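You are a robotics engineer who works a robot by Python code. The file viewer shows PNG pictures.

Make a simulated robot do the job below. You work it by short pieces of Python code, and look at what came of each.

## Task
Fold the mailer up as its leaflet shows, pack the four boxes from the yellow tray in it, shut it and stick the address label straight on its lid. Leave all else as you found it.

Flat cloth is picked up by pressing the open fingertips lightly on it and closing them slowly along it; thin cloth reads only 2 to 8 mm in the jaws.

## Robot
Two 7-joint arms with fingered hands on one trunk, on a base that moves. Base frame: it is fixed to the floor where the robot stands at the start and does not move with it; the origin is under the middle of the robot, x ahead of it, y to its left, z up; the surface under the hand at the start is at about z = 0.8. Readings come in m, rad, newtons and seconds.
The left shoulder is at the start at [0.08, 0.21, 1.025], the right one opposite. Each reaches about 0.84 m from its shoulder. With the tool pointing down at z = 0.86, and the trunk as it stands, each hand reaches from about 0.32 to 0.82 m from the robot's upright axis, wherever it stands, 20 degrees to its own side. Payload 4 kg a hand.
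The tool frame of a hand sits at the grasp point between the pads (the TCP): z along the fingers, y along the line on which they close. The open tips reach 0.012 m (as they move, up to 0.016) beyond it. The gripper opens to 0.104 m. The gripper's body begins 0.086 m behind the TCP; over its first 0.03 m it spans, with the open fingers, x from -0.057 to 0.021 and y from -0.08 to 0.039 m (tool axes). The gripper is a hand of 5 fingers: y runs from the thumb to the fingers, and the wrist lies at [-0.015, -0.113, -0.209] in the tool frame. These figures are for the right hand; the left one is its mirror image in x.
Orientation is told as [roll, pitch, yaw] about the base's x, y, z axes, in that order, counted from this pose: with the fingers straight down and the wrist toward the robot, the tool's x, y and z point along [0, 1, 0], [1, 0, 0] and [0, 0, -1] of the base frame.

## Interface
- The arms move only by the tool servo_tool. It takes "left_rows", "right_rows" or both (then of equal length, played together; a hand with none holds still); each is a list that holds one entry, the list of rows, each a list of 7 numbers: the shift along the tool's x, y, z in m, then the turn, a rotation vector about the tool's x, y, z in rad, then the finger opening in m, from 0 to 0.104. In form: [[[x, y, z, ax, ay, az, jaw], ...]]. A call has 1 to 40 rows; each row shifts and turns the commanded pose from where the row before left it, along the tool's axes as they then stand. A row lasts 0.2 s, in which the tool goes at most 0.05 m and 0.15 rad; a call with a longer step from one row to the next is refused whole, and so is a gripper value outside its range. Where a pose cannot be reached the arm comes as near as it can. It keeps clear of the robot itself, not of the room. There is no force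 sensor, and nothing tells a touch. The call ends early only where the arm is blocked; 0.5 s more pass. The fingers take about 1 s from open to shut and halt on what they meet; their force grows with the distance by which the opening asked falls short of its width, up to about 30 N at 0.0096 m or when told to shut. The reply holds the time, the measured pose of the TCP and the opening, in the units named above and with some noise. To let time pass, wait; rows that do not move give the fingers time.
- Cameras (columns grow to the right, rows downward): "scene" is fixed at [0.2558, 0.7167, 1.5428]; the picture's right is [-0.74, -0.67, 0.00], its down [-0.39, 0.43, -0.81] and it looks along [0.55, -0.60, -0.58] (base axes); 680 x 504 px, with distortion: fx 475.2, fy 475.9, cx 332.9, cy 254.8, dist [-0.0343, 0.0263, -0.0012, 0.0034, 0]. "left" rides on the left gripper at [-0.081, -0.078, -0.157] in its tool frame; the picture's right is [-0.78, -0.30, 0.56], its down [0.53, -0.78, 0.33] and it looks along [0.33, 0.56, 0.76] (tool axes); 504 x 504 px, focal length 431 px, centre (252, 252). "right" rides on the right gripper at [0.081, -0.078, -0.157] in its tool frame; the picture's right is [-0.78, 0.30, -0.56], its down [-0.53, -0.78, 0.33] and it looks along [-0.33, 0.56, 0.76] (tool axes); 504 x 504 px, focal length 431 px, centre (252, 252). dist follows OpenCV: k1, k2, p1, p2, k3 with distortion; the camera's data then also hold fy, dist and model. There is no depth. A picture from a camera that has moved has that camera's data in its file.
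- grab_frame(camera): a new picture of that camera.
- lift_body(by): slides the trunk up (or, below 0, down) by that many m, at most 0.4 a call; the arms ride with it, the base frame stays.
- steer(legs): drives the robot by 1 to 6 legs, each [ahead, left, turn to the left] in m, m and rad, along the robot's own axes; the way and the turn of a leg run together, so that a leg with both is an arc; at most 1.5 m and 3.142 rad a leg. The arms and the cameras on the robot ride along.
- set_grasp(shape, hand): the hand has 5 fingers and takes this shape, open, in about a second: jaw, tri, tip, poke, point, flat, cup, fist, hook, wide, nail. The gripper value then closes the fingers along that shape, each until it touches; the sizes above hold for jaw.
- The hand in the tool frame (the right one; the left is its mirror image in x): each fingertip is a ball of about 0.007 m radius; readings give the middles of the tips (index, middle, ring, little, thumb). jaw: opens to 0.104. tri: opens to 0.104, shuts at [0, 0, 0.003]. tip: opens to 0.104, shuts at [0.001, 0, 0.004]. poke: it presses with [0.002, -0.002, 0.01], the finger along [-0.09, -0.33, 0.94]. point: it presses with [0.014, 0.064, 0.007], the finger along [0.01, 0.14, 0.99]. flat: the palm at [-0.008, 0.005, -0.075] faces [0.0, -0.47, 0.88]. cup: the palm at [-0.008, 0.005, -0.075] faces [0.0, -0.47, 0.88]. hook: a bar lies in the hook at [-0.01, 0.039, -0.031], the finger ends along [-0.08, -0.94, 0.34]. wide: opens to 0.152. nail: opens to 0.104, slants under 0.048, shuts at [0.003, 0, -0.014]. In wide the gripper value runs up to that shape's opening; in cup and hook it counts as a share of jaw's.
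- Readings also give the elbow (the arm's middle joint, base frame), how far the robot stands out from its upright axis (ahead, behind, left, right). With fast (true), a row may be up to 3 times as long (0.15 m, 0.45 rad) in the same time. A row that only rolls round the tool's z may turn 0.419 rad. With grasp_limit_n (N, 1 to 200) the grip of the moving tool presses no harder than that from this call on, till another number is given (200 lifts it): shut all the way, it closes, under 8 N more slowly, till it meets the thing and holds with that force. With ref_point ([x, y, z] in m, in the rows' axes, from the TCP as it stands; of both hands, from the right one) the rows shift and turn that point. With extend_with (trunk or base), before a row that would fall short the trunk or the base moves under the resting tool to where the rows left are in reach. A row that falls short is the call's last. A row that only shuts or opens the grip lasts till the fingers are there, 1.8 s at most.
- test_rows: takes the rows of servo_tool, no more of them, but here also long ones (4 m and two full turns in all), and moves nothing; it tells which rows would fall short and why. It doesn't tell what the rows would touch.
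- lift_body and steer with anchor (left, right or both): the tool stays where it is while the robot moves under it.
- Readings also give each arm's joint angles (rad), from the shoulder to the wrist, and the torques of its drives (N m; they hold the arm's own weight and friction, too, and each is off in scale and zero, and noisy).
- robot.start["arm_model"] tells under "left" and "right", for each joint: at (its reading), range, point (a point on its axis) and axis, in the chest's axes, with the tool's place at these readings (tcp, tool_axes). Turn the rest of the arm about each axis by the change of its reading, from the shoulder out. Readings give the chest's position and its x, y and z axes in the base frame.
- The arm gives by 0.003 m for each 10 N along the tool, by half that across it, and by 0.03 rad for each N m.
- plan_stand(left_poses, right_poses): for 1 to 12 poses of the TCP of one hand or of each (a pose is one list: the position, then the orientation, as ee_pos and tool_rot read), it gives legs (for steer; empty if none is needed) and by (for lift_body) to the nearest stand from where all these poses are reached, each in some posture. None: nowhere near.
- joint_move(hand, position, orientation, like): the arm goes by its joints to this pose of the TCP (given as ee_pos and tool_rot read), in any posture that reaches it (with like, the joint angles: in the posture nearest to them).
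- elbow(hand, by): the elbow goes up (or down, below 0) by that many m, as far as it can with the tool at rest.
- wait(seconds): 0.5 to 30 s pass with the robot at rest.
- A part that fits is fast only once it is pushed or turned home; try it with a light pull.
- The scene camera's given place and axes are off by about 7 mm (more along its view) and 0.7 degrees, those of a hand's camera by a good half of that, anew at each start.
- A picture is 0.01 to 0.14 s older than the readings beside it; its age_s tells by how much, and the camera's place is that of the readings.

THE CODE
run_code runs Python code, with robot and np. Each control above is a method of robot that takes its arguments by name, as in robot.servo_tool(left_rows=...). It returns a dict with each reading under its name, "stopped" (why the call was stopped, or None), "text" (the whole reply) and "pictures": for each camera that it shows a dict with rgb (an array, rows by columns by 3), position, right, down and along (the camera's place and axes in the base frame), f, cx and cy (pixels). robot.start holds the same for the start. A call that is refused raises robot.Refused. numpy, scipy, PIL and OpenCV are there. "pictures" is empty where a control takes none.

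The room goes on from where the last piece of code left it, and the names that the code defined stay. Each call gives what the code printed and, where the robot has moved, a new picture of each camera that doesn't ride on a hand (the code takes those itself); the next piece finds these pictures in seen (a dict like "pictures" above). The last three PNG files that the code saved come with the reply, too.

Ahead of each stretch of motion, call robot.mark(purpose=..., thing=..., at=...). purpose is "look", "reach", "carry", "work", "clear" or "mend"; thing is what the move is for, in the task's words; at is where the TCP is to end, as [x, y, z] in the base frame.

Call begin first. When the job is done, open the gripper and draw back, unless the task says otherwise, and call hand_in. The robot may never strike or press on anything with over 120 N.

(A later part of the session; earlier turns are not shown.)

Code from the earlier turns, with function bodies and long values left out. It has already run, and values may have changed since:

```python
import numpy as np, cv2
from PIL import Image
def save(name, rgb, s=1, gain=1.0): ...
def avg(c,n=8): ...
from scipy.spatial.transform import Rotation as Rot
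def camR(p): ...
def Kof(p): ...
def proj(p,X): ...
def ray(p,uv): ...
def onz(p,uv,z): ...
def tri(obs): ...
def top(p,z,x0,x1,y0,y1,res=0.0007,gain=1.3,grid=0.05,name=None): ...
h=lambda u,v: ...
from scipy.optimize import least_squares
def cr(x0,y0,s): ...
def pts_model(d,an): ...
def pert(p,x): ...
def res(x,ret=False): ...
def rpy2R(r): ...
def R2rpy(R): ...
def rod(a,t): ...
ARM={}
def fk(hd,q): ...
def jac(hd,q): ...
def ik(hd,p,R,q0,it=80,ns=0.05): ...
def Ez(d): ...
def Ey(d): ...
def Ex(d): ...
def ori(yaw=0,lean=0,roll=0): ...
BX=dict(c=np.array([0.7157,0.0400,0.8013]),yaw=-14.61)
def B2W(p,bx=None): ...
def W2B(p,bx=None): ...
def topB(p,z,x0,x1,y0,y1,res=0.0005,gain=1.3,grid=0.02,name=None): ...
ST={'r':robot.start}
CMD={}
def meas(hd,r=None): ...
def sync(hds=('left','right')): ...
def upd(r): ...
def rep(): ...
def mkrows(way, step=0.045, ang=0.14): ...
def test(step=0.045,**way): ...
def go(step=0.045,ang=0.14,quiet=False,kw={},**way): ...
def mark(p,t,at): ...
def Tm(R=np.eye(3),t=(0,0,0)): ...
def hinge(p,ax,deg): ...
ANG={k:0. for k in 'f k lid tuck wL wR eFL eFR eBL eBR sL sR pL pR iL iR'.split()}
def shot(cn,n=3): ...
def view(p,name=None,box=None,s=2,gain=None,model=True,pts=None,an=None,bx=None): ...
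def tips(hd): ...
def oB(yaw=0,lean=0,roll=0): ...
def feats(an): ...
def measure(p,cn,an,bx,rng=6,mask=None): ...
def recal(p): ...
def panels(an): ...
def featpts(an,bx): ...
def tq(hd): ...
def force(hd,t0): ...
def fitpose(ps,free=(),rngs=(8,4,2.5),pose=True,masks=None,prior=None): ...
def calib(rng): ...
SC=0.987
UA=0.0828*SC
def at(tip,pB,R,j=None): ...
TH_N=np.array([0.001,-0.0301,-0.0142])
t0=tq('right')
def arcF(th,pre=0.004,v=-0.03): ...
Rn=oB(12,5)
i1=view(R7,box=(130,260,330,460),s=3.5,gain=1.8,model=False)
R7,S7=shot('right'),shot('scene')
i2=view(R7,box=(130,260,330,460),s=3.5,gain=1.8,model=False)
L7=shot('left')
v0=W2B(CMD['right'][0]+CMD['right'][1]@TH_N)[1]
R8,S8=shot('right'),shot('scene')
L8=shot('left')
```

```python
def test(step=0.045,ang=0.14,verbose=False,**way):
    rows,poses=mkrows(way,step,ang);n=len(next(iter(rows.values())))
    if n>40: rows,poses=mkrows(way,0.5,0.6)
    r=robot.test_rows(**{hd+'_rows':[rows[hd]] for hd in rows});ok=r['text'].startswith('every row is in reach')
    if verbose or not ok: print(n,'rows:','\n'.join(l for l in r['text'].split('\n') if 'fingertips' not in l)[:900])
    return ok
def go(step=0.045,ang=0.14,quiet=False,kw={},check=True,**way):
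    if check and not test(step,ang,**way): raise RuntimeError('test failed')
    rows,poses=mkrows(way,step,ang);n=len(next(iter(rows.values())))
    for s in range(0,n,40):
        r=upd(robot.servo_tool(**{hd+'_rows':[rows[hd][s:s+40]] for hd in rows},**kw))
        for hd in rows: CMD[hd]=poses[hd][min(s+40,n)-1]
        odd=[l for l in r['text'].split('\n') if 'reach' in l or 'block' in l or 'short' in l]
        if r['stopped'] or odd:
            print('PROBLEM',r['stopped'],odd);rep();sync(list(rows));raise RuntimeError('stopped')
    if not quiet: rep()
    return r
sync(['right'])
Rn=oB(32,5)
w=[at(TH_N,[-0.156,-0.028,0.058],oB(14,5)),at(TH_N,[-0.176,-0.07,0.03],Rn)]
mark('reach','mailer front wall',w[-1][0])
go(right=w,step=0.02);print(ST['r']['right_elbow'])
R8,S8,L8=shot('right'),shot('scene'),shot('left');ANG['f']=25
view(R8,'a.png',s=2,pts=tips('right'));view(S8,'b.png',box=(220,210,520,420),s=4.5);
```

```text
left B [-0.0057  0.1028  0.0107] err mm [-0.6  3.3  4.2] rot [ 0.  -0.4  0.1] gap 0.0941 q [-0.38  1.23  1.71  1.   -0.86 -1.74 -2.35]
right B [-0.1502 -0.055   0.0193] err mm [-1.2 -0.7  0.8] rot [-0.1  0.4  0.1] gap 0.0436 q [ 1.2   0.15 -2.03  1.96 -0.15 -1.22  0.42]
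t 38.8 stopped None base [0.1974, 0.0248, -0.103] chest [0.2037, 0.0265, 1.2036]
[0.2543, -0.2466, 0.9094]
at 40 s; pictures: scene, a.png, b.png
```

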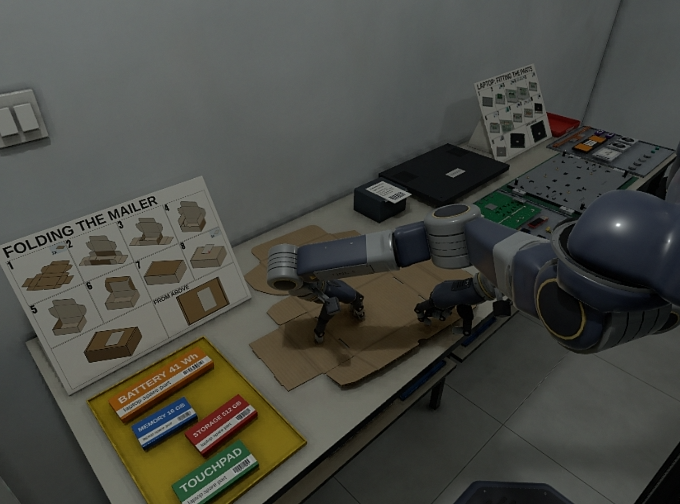

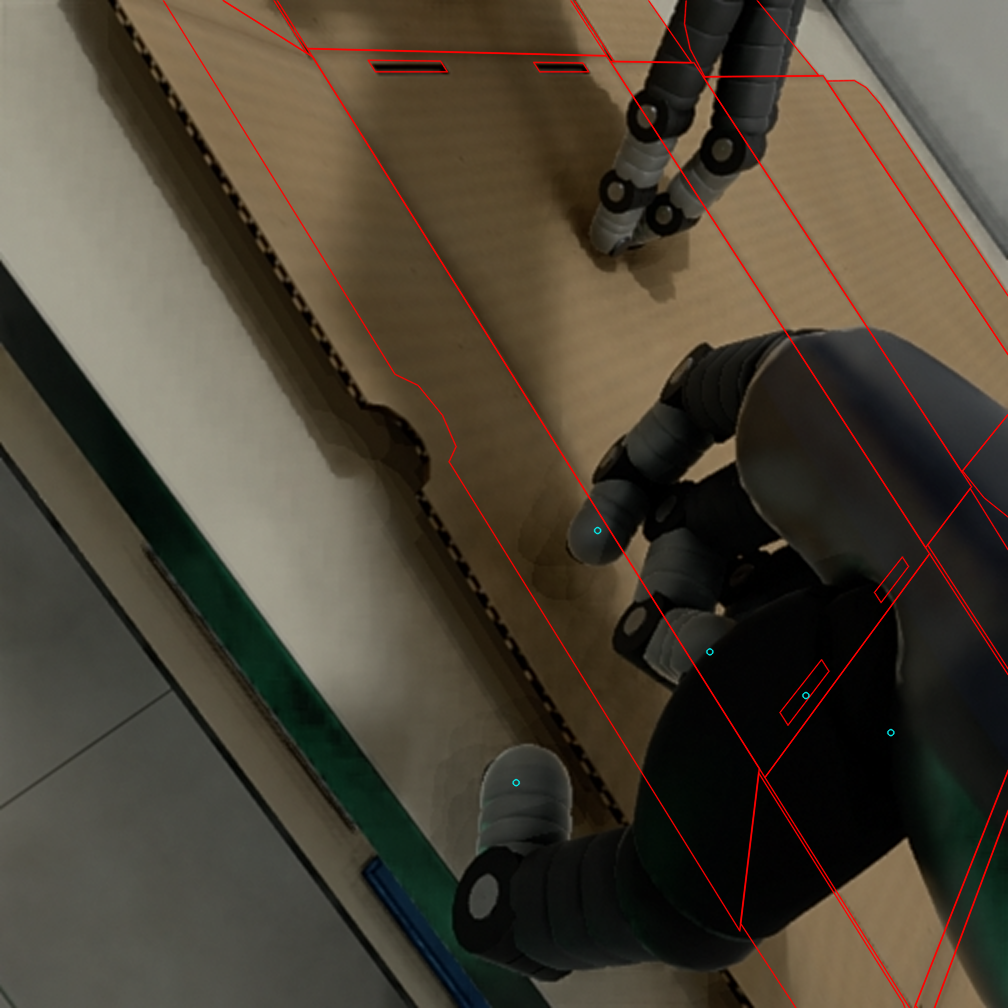

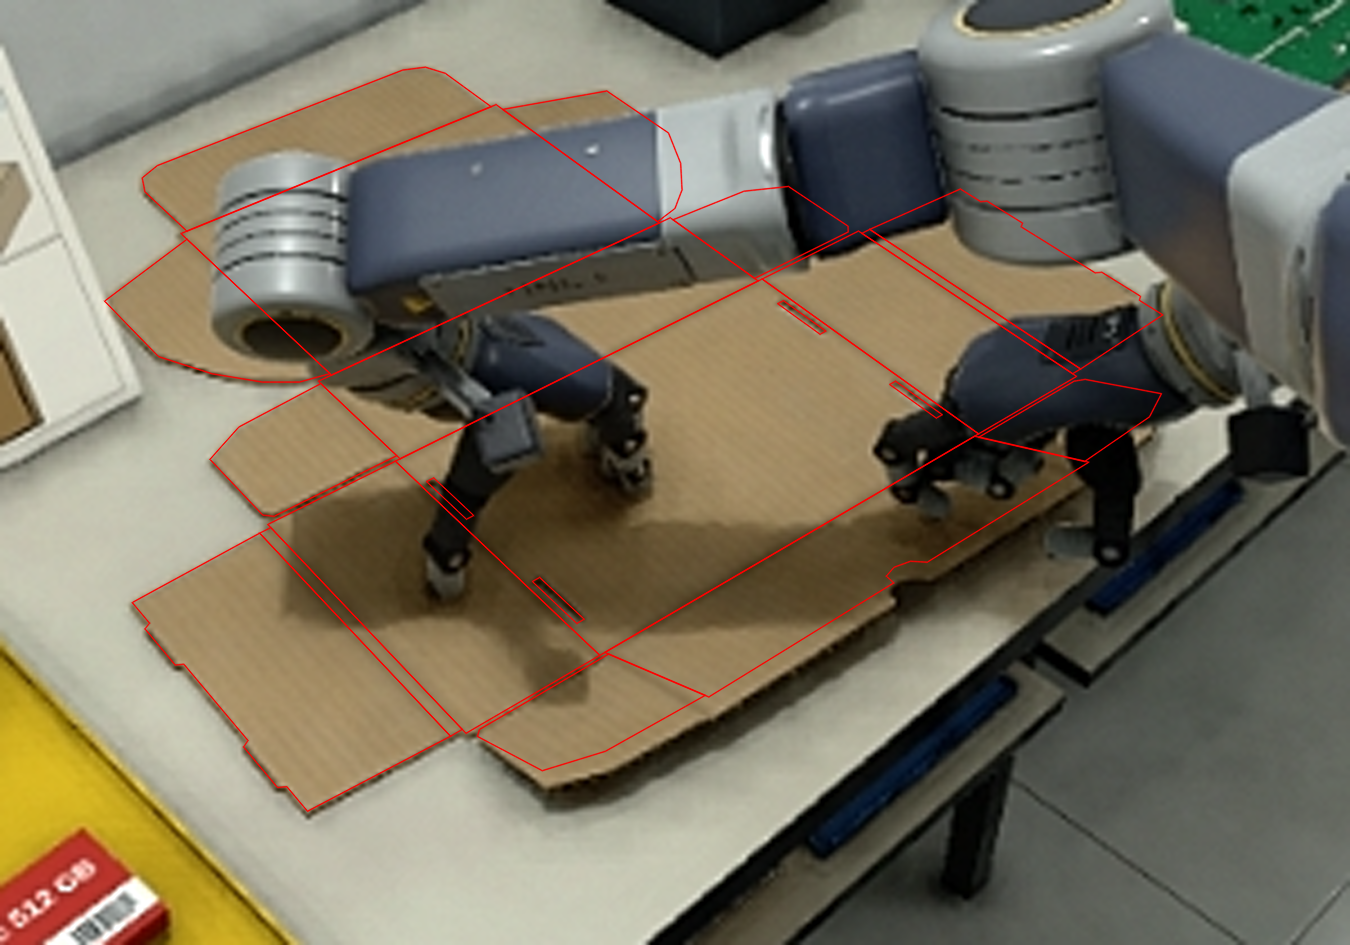

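```python
ANG['f']=15;fitpose([S8,R8,L8],free=('f',),rngs=(10,6,3))
Rn=oB(32,12)
def pushF(th,r=0.062,v=-0.075,rb=0.0095):
    t=np.radians(th);return [-UA-r*np.cos(t)-rb*np.sin(t),v,r*np.sin(t)-rb*np.cos(t)]
w=[at(TH_N,[-0.172,-0.075,0.0095],Rn),at(TH_N,[-0.150,-0.075,0.0095],Rn)]+[at(TH_N,pushF(t),Rn) for t in range(24,91,6)]
mark('work','mailer front wall',w[-1][0])
go(right=w,step=[0.015,0.01]+[0.02]*(len(w)-2));print(W2B(tips('right'))[4],force('right',t0))
R8,S8,L8=shot('right'),shot('scene'),shot('left');ANG['f']=88
view(R8,'a.png',s=2,pts=tips('right'));view(S8,'b.png',box=(220,210,520,420),s=4.5);
```

```text
fit [279, 170, 128] {'c': array([0.7296, 0.0369, 0.8022]), 'yaw': np.float64(-10.957752112479593)} {'f': 15.6} rms 0.61
left B [-0.0047  0.1005  0.011 ] err mm [0.9 1.1 4.5] rot [-0.4 -0.5  0.3] gap 0.0934 q [-0.38  1.23  1.72  1.   -0.85 -1.74 -2.35]
right B [-0.064  -0.0588  0.056 ] err mm [-0.8 -0.1  1.6] rot [ 0.2  0.2 -0.2] gap 0.0438 q [ 0.62  0.31 -1.33  1.87  0.03 -1.12  0.37]
t 43.8 stopped None base [0.1974, 0.0248, -0.103] chest [0.2037, 0.0247, 1.2035]
[-0.0905 -0.0743  0.0664] [-15.9349  -4.6863  -4.0745]
at 45 s; pictures: scene, a.png, b.png
```

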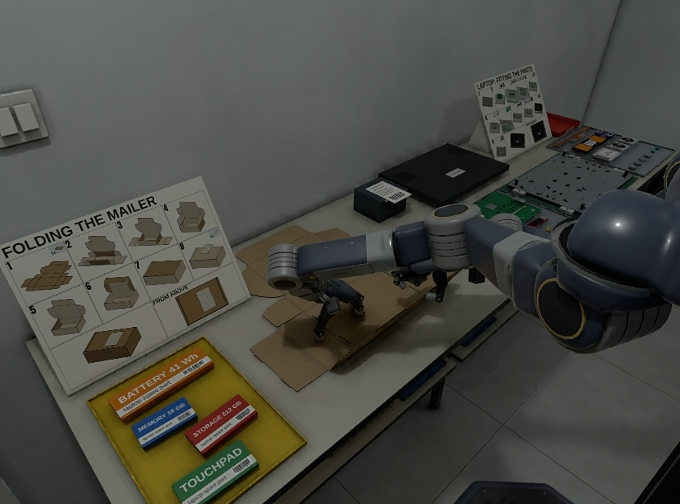

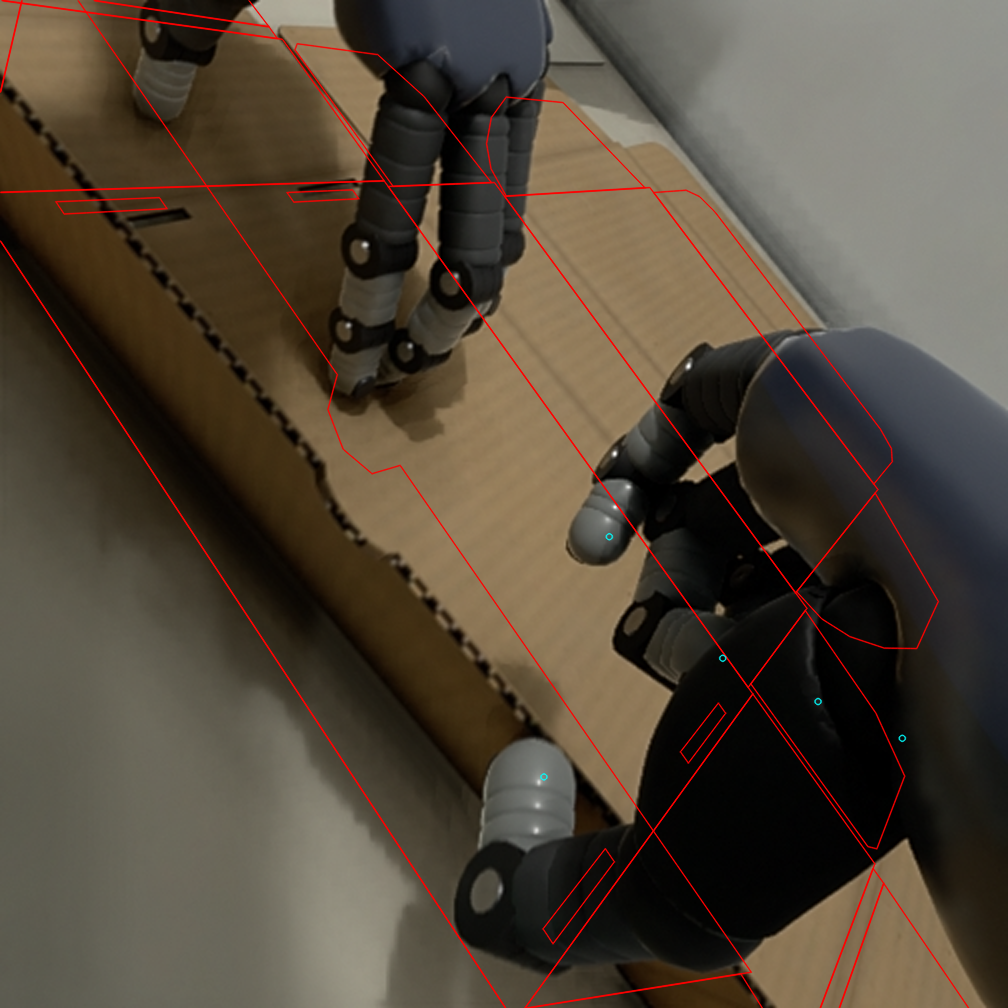

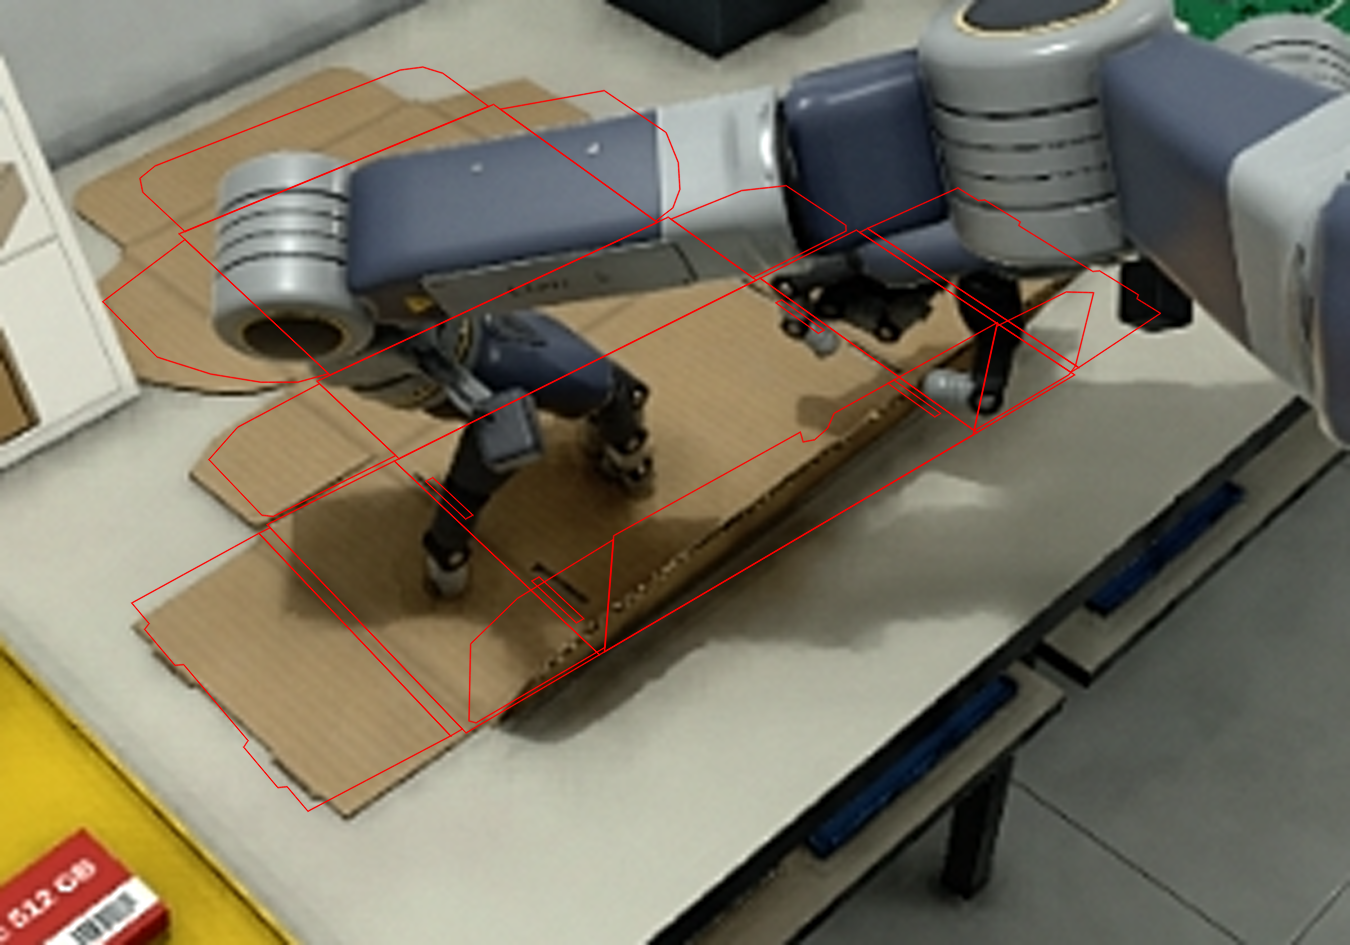

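```python
def manual(obs,free=(),pose=True):
    # obs: (picture, panel, flat (u,v), pixel)
    def un(x):
        an=dict(ANG);an.update(zip(free,x[3:]));return an,dict(c=np.r_[x[:2],BX['c'][2]],yaw=x[2])
    x0=np.r_[BX['c'][:2],BX['yaw'],[ANG[k] for k in free]]
    def rs(x):
        an,bx=un(x);T=panels(an)['_T']
        r=[proj(p,B2W((T[k]@np.r_[f,0,1])[:3]*SC,bx))-uv for p,k,f,uv in obs]
        return np.r_[np.ravel(r),(x[:3]-x0[:3])/(np.array([0.1,0.1,30]) if pose else 1e-5),(x[3:]-x0[3:])/100]
    so=least_squares(rs,x0,x_scale=np.r_[0.001,0.001,0.3,np.ones(len(free))]);an,bx=un(so.x);ANG.update(an);BX.update(bx)
    print('manual',BX,{k:round(float(ANG[k]),1) for k in free},np.round(so.fun[:2*len(obs)],1))
k=cr(220,210,4.5);ANG['f']=60
manual([(S8,'iL',(.0765,.2845),k(133,627)),(S8,'iL',(-.0765,.2845),k(346,816)),(S8,'wR',(.29,-.183),k(527,79)),(S8,'eBL',(.141,.203),k(190,474)),(R8,'f',(-.1595,.011),h(325,463)),(R8,'f',(-.1595,-.011),h(398,555))],free=('f',))
fitpose([S8,R8,L8],free=('f',),rngs=(6,3))
def chestT(hd,p,R):
    r=ST['r'];C=np.array(r['chest axes']).T;return C.T@(p-np.array(r['chest position'])),C.T@R
def postures(hd,p,R,n=40,seed=0):
    rg=np.random.default_rng(seed);pc,Rc_=chestT(hd,p,R);lo,hi=ARM[hd]['rng'].T;out=[]
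    C=np.array(ST['r']['chest axes']).T
    for i in range(n):
        q,e,mg=ik(hd,pc,Rc_,rg.uniform(lo,hi)*0.8,it=70)
        if e<1e-3 and not any(np.abs(q-o[0]).max()<0.35 for o in out): out.append((q,mg,np.array(ST['r']['chest position'])+C@fk(hd,q)[2][3]))
    return sorted(out,key=lambda o:-o[1])
for q,mg,el in postures('left',B2W([0.03,0.02,0.1]),oB(-90)): print(np.round(q,2),round(mg,2),el)
print(W2B(tips('right'))[4],ST['r']['left_elbow'],ST['r']['right_elbow'])
view(S8,'b.png',box=(200,200,520,420),s=4.5);view(R8,'a.png',s=2);
```

```text
manual {'c': array([0.7483, 0.0321, 0.8022]), 'yaw': np.float64(-4.407072808719161)} {'f': 65.7} [ 0.4 -0.6  0.   0.  -0.1  0.5 -0.   0.2  0.   0.7 -0.1 -0.7]
fit [278, 165, 137] {'c': array([0.7501, 0.0305, 0.8022]), 'yaw': np.float64(-3.980253745610004)} {'f': 64.0} rms 0.88
[ 0.45  1.41 -1.65  0.95 -1.05  1.12  1.93] 0.76 [0.5733 0.3474 1.1563]
[ 0.41  1.18 -1.19  0.95 -1.52  1.34  1.99] 0.66 [0.5575 0.3296 1.0829]
[ 0.39  1.14 -1.08  0.95  1.52 -1.39 -1.15] 0.61 [0.5537 0.3211 1.069 ]
[-0.48  1.55  1.93  0.95  1.96  1.56  1.07] 0.44 [0.5419 0.0467 1.2037]
[ 0.25  0.99 -0.63  0.95  1.14 -1.58 -1.19] 0.43 [0.5395 0.274  1.0255]
[-0.51  1.44  1.71  0.95 -0.96 -1.66 -2.02] 0.34 [0.5343 0.0405 1.1669]
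[ 0.1   0.93 -0.28  0.95  0.87 -1.7  -1.27] 0.31 [0.5309 0.2318 1.0089]
[-0.49  1.23  1.29  0.95 -0.52 -1.81 -1.86] 0.2 [0.5234 0.0543 1.0975]
[-0.1198 -0.0577  0.0664] [0.5427, 0.0789, 1.1053] [0.313, -0.2663, 0.9153]
at 45 s; pictures: b.png, a.png
```

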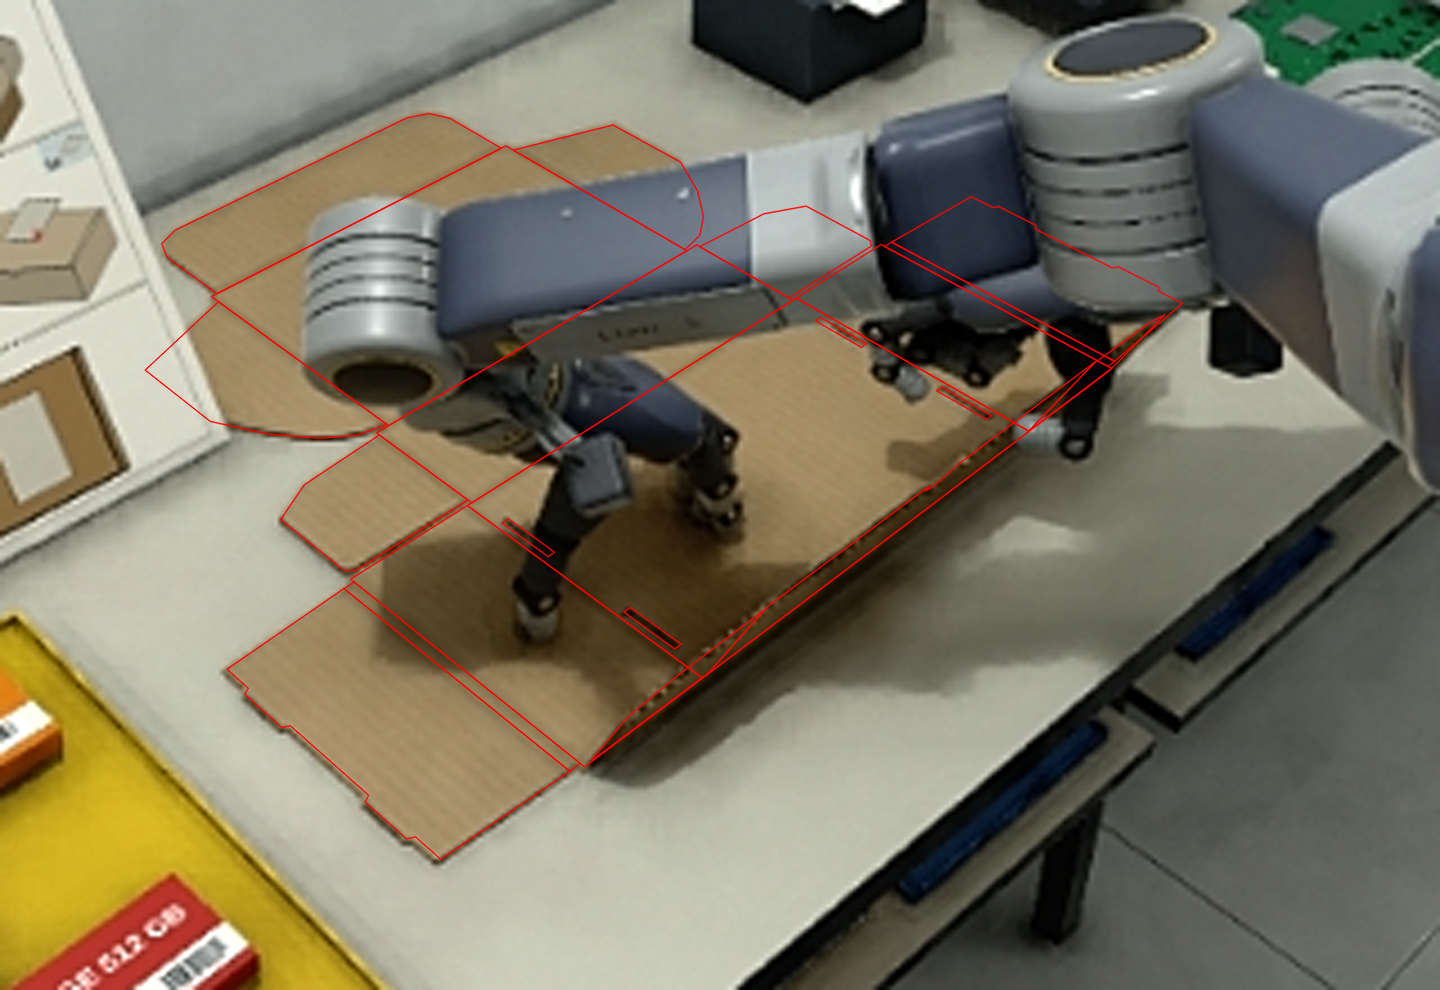

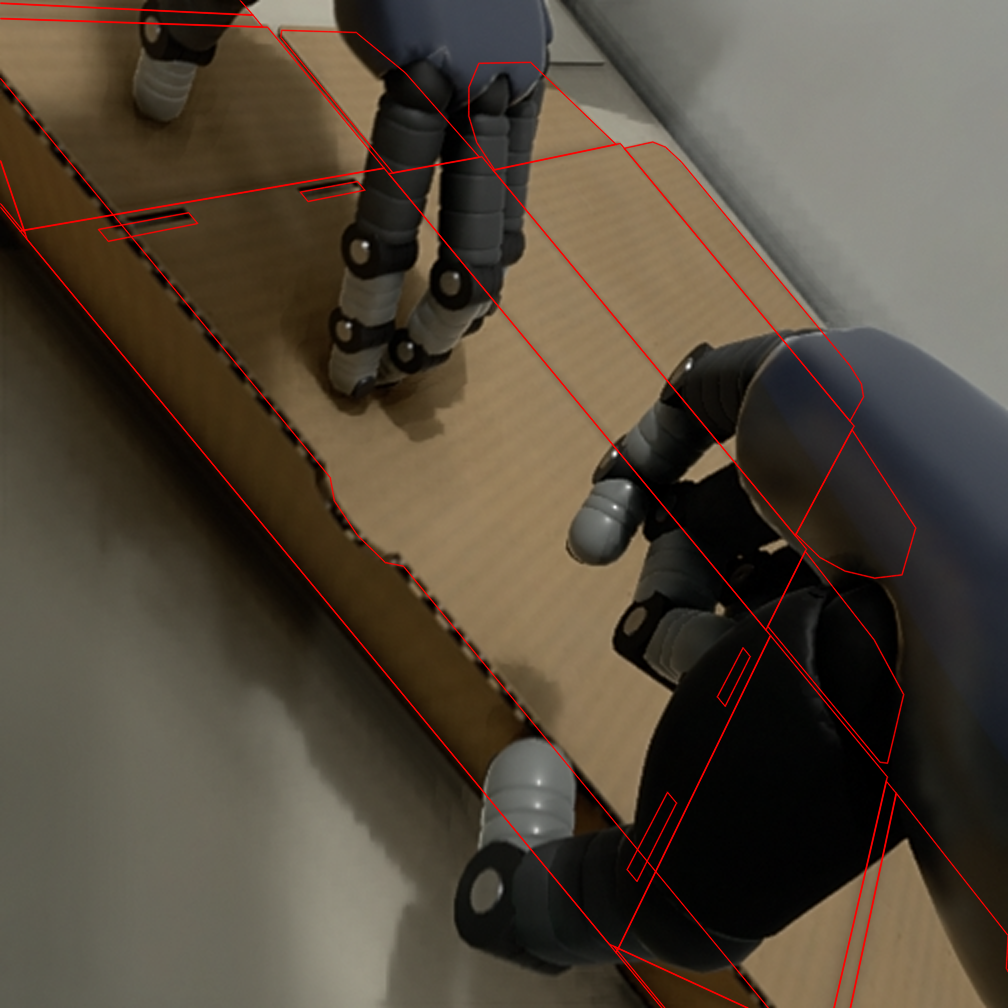

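```python
Rn=CMD['right'][1]
wr=[at(TH_N,[-0.145,-0.06,0.045],Rn),at(TH_N,[-0.16,-0.07,0.025],Rn)]
wl=[None,(B2W([0.0,0.09,0.11]),oB(-90),None)]
mark('mend','mailer base',B2W([0.03,0.02,0.0]))
go(right=wr,left=wl,step=[0.02,0.035])
S9,R9=shot('scene'),shot('right');ANG['f']=36
fitpose([S9,R9],free=('f',),rngs=(14,8,4,3))
view(S9,'b.png',box=(200,200,520,420),s=4.5);view(R9,'a.png',s=2);
pT=B2W([0.03,0.02,0.09]);RT=oB(-90)
qa=np.array(ST['r']['left_joint angles']);qb,e,mg=ik('left',*chestT('left',pT,RT),[0.39,1.14,-1.08,0.95,1.52,-1.39,-1.15],ns=0)
print(qb,e)
C=np.array(ST['r']['chest axes']).T;cp=np.array(ST['r']['chest position'])
for t in np.linspace(0,1,6):
    p,R,Pj,_=fk('left',qa+(qb-qa)*t);print(W2B(cp+C@p),np.degrees(R2rpy(C@R)),cp+C@Pj[3])
```

```text
left B [-0.0018  0.0908  0.1123] err mm [-1.8  0.8  2.3] rot [-0.3 -0.   0.1] gap 0.104 q [-0.47  1.41  1.64  1.16 -0.93 -1.84 -2.2 ]
right B [-0.1302 -0.0573  0.019 ] err mm [ 0.1 -0.   1.6] rot [ 0.2  0.5 -0.3] gap 0.0437 q [ 0.81 -0.28 -1.16  1.92 -0.08 -0.96 -0.23]
t 47.3 stopped None base [0.1973, 0.0248, -0.103] chest [0.204, 0.0253, 1.2038]
fit [364, 238] {'c': array([0.7547, 0.029 , 0.8022]), 'yaw': np.float64(-3.742863015163832)} {'f': 31.9} rms 0.53
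[ 0.3741  1.1303 -1.0835  0.9115  1.5176 -1.375  -1.1703] 2.7014632146526376e-16
[-0.0071  0.0923  0.112 ] [  0.4286  -0.315  -93.789 ] [0.5402 0.0503 1.1585]
[0.1098 0.1594 0.225 ] [ 24.4993   3.8097 -81.7606] [0.5627 0.097  1.1314]
[0.1612 0.1452 0.3156] [ 39.6655   3.9614 -82.0324] [0.5763 0.1514 1.1073]
[0.1627 0.0794 0.3136] [ 40.2221   4.5268 -89.8702] [0.5791 0.2095 1.0885]
[0.1186 0.0262 0.2193] [ 25.5458   3.0072 -96.5441] [0.5713 0.2661 1.0754]
[0.03 0.02 0.09] [ -0.      -0.     -93.7429] [0.5547 0.3169 1.0672]
at 47 s; pictures: scene, b.png, a.png
```

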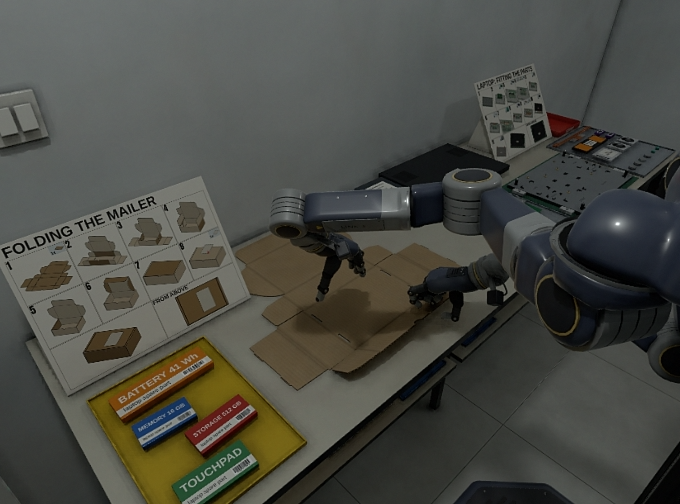

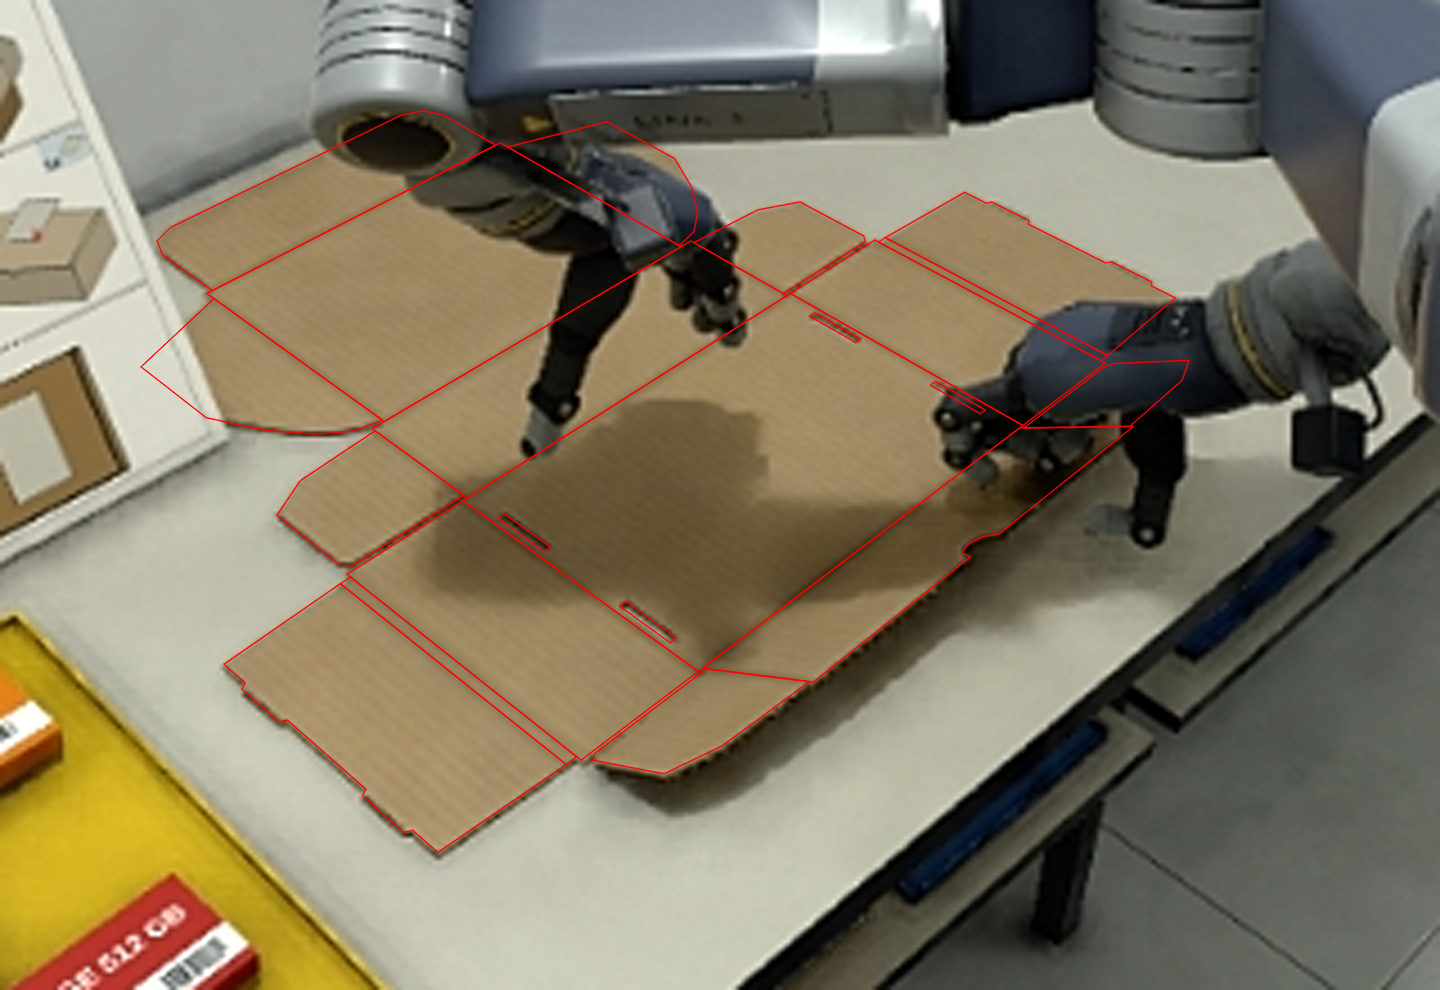

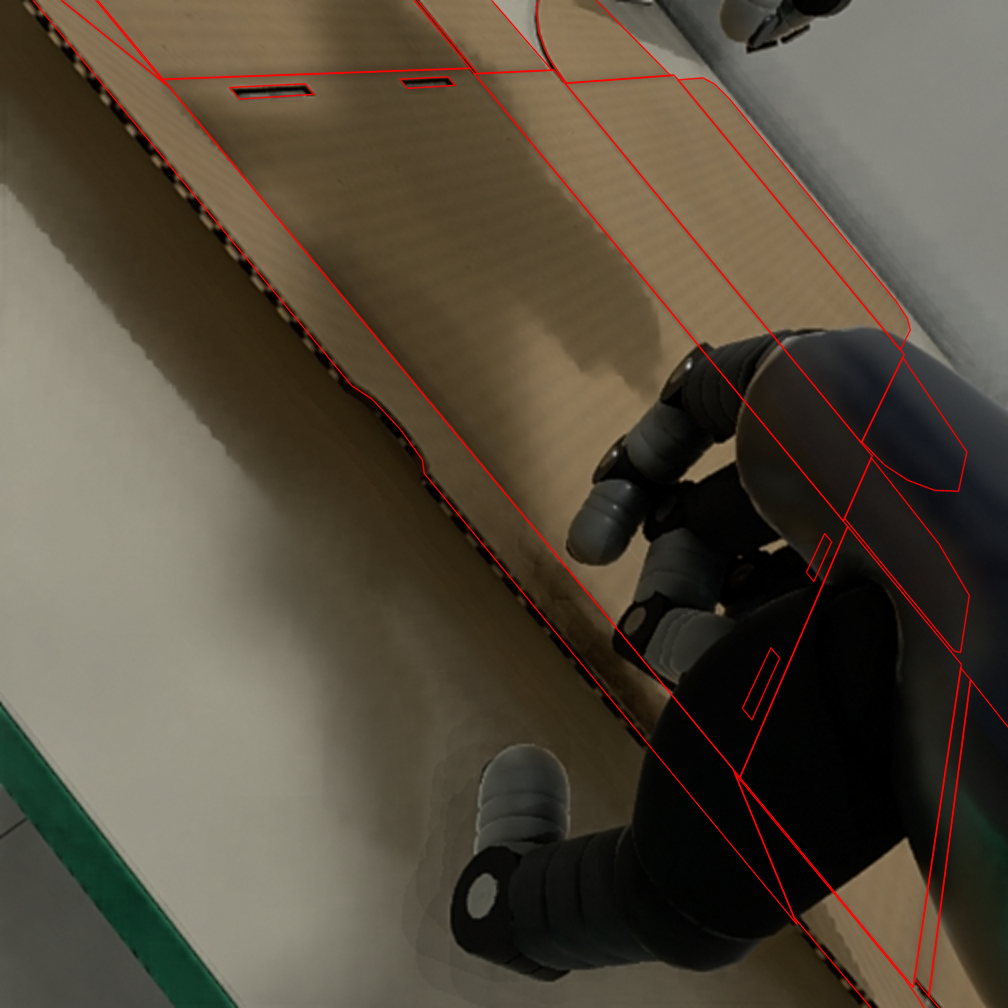

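```python
r=upd(robot.elbow(hand='left',by=-0.2));print(r['left_elbow'],r['left_joint angles']);print([l for l in r['text'].split('\n') if 'elbow' in l])
r=upd(robot.set_grasp(shape='wide',hand='left'));CMD['left'][2]=0.152;print(r['left_fingertips'],r['left_finger_gap'])
go(left=[(B2W([0.035,0.02,0.025]),oB(-90),0.152)],step=0.03);print(ST['r']['left_elbow'],W2B(tips('left')))
R9,S9=shot('right'),shot('scene')
view(R9,'a.png',s=2,pts=tips('left'));view(S9,'b.png',box=(200,200,520,420),s=4.5,pts=tips('left'));
```

```text
[0.5251, 0.0704, 1.0819] [-0.44, 1.164, 1.241, 1.164, -0.473, -2.009, -1.995]
['left_elbow: [0.5251, 0.0704, 1.0819]', 'right_elbow: [0.1895, -0.1332, 0.917]']
[[-0.0058, 0.0824, -0.0128], [0.0119, 0.0828, -0.0129], [0.0275, 0.0796, -0.0126], [0.0444, 0.0713, -0.032], [-0.0009, -0.0828, -0.0141]] 0.1501
left B [0.0348 0.0196 0.0254] err mm [-0.2 -0.4  0.4] rot [-0.2  0.1 -0.1] gap 0.1515 q [-0.43  1.12  1.29  0.79 -0.44 -1.64 -1.88]
right B [-0.135  -0.0556  0.0189] err mm [ 0.2 -0.1  1.5] rot [ 0.2  0.4 -0.2] gap 0.0437 q [ 0.82 -0.27 -1.16  1.92 -0.08 -0.96 -0.22]
t 50.7 stopped None base [0.1974, 0.0248, -0.103] chest [0.204, 0.0259, 1.2022]
[0.5217, 0.0768, 1.0651] [[ 0.0289 -0.063   0.0406]
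 [ 0.0469 -0.0632  0.0379]
 [ 0.062  -0.0627  0.0426]
 [ 0.0802 -0.0544  0.0604]
 [ 0.0345  0.1044  0.0408]]
at 51 s; pictures: scene, a.png, b.png
```

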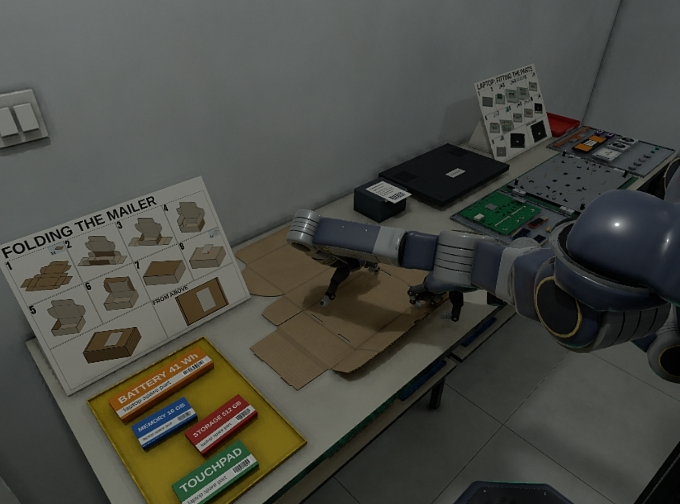

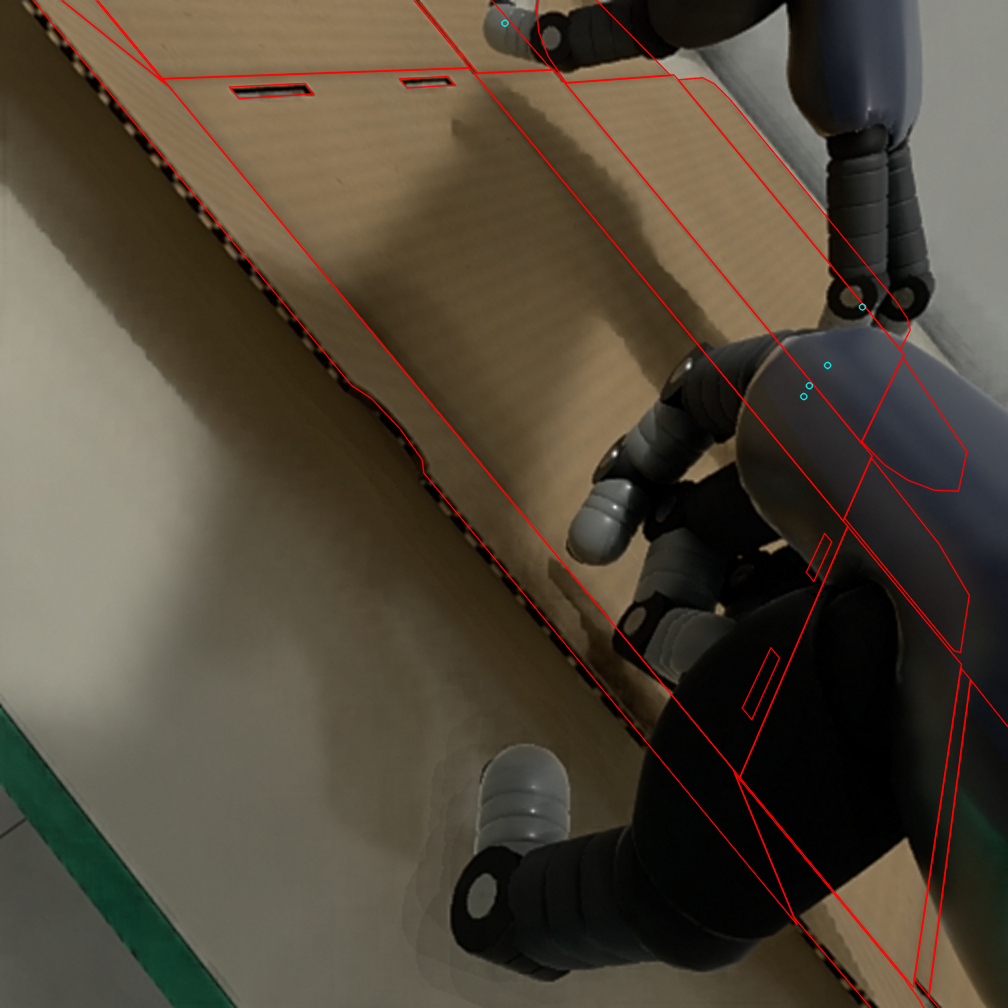

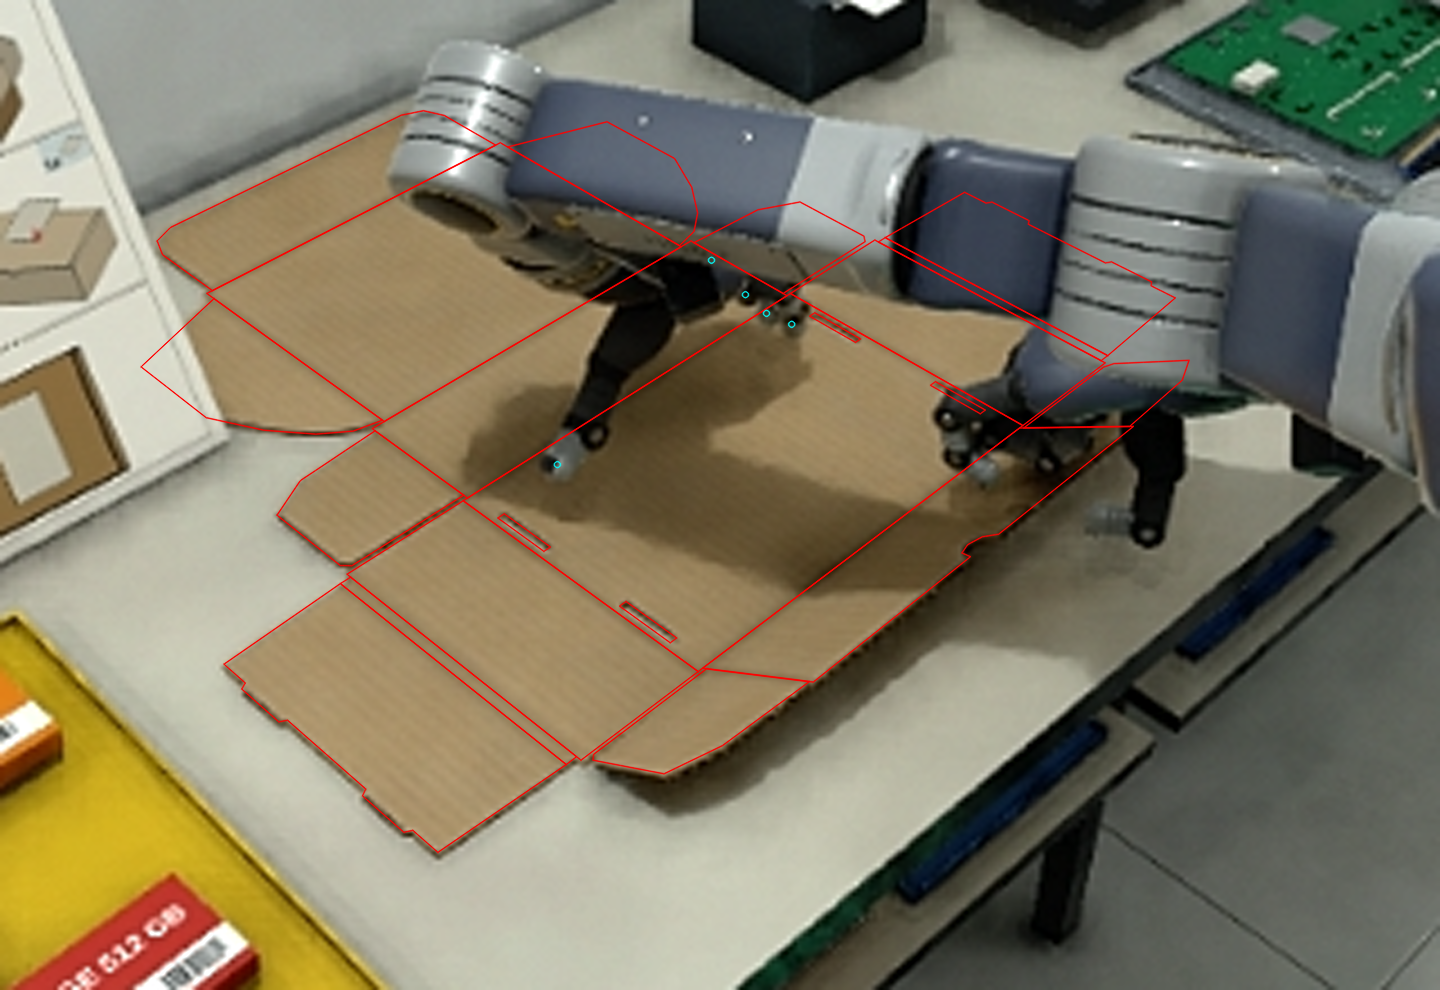

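```python
def selfmotion(hd,n=40,dirn=1,ds=0.12):
    q=np.array(ST['r'][hd+'_joint angles'],float);p,R,_,_=fk(hd,q);C=np.array(ST['r']['chest axes']).T;cp=np.array(ST['r']['chest position']);prev=None;out=[]
    for i in range(n):
        v=np.linalg.svd(jac(hd,q))[2][-1]
        if prev is None: v=v*np.sign(v[2])*dirn
        elif v@prev<0:v=-v
        prev=v;q=q+ds*v
        for _ in range(3):
            pp,RR,_,_=fk(hd,q);q=q+np.linalg.pinv(jac(hd,q))@np.r_[p-pp,Rot.from_matrix(R@RR.T).as_rotvec()]
        out.append((q.copy(),cp+C@fk(hd,q)[2][3]))
    return out
SM=selfmotion('left',36,-1)
for q,el in SM[::3]:print(np.round(q,2),el)
```

```text
[-0.42  1.09  1.21  0.79 -0.36 -1.65 -1.86] [0.5205 0.0822 1.0565]
[-0.37  1.01  0.96  0.79 -0.13 -1.67 -1.77] [0.5152 0.1019 1.0322]
[-0.3   0.94  0.71  0.79  0.09 -1.67 -1.68] [0.5123 0.1259 1.0134]
[-0.21  0.89  0.45  0.79  0.3  -1.66 -1.59] [0.5116 0.1524 1.0005]
[-0.11  0.87  0.19  0.79  0.51 -1.62 -1.52] [0.5131 0.1803 0.9935]
[ 0.    0.86 -0.08  0.79  0.71 -1.58 -1.45] [0.5165 0.2086 0.9923]
[ 0.11  0.88 -0.35  0.79  0.91 -1.52 -1.39] [0.5217 0.2366 0.997 ]
[ 0.2   0.92 -0.61  0.79  1.11 -1.44 -1.35] [0.5288 0.2634 1.0078]
[ 0.28  0.98 -0.88  0.79  1.32 -1.36 -1.32] [0.5376 0.2876 1.0248]
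[ 0.34  1.06 -1.13  0.79  1.53 -1.27 -1.3 ] [0.5477 0.3075 1.0478]
[ 0.38  1.15 -1.37  0.79  1.76 -1.18 -1.31] [0.5586 0.3212 1.0756]
[ 0.38  1.24 -1.6   0.79  2.01 -1.09 -1.34] [0.5693 0.3272 1.106 ]
at 51 s; pictures: none, as the robot has not moved
```

```python
r=upd(robot.elbow(hand='left',by=-0.1));print(r['left_elbow'],r['left_joint angles'])
mark('reach','mailer base',B2W([0.035,0.02,-0.011]))
go(left=[(B2W([0.035,0.02,-0.002]),None,None),(B2W([0.035,0.02,-0.0115]),None,None)],step=[0.02,0.005]);print(ST['r']['left_fingertips'],W2B(tips('left')),ST['r']['left_elbow'])
Rn=oB(25,14)
w=[at(TH_N,pushF(t,v=-0.06),Rn) for t in range(30,91,6)]
mark('work','mailer front wall',w[-1][0])
go(right=w,step=0.02);print(W2B(tips('right'))[[0,4]])
R8,S8,L8=shot('right'),shot('scene'),shot('left');ANG['f']=88
view(R8,'a.png',s=2,pts=tips('right'));view(S8,'b.png',box=(200,200,520,420),s=4.5);
```

```text
[0.5137, 0.1523, 1.0004] [-0.194, 0.892, 0.415, 0.787, 0.332, -1.653, -1.587]
left B [ 0.0331  0.0192 -0.0073] err mm [-1.9 -0.8  4.2] rot [-0.6 -0.4 -0. ] gap 0.1515 q [-0.18  0.87  0.42  0.7   0.34 -1.56 -1.64]
right B [-0.1372 -0.0558  0.0188] err mm [-2.  -0.4  1.4] rot [ 0.2  0.3 -0.2] gap 0.0437 q [ 0.82 -0.27 -1.16  1.92 -0.08 -0.96 -0.22]
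t 53.6 stopped None base [0.1973, 0.0248, -0.103] chest [0.2021, 0.0269, 1.2041]
[[-0.0057, 0.0826, -0.0149], [0.0117, 0.084, -0.0136], [0.0274, 0.0823, -0.017], [0.045, 0.0766, -0.0351], [-0.0006, -0.084, -0.0162]] [[ 0.0272 -0.0632  0.0084]
 [ 0.0446 -0.0646  0.0072]
 [ 0.0603 -0.0629  0.0107]
 [ 0.0777 -0.057   0.0289]
 [ 0.0324  0.1034  0.0081]] [0.5084, 0.1578, 0.9967]
left B [ 0.0364  0.019  -0.0052] err mm [ 1.4 -1.   6.3] rot [-0.7 -0.7  0.3] gap 0.1521 q [-0.18  0.87  0.42  0.7   0.34 -1.56 -1.64]
right B [-0.0622 -0.0483  0.0581] err mm [-1.  -1.2  2.6] rot [-0.   0.3 -0.4] gap 0.0442 q [ 0.54  0.41 -1.25  1.78  0.1  -1.06  0.38]
t 56.5 stopped None base [0.1974, 0.0248, -0.103] chest [0.2028, 0.0249, 1.2044]
[[-0.0395 -0.0376  0.0788]
 [-0.0922 -0.0606  0.0651]]
at 56 s; pictures: scene, a.png, b.png
```

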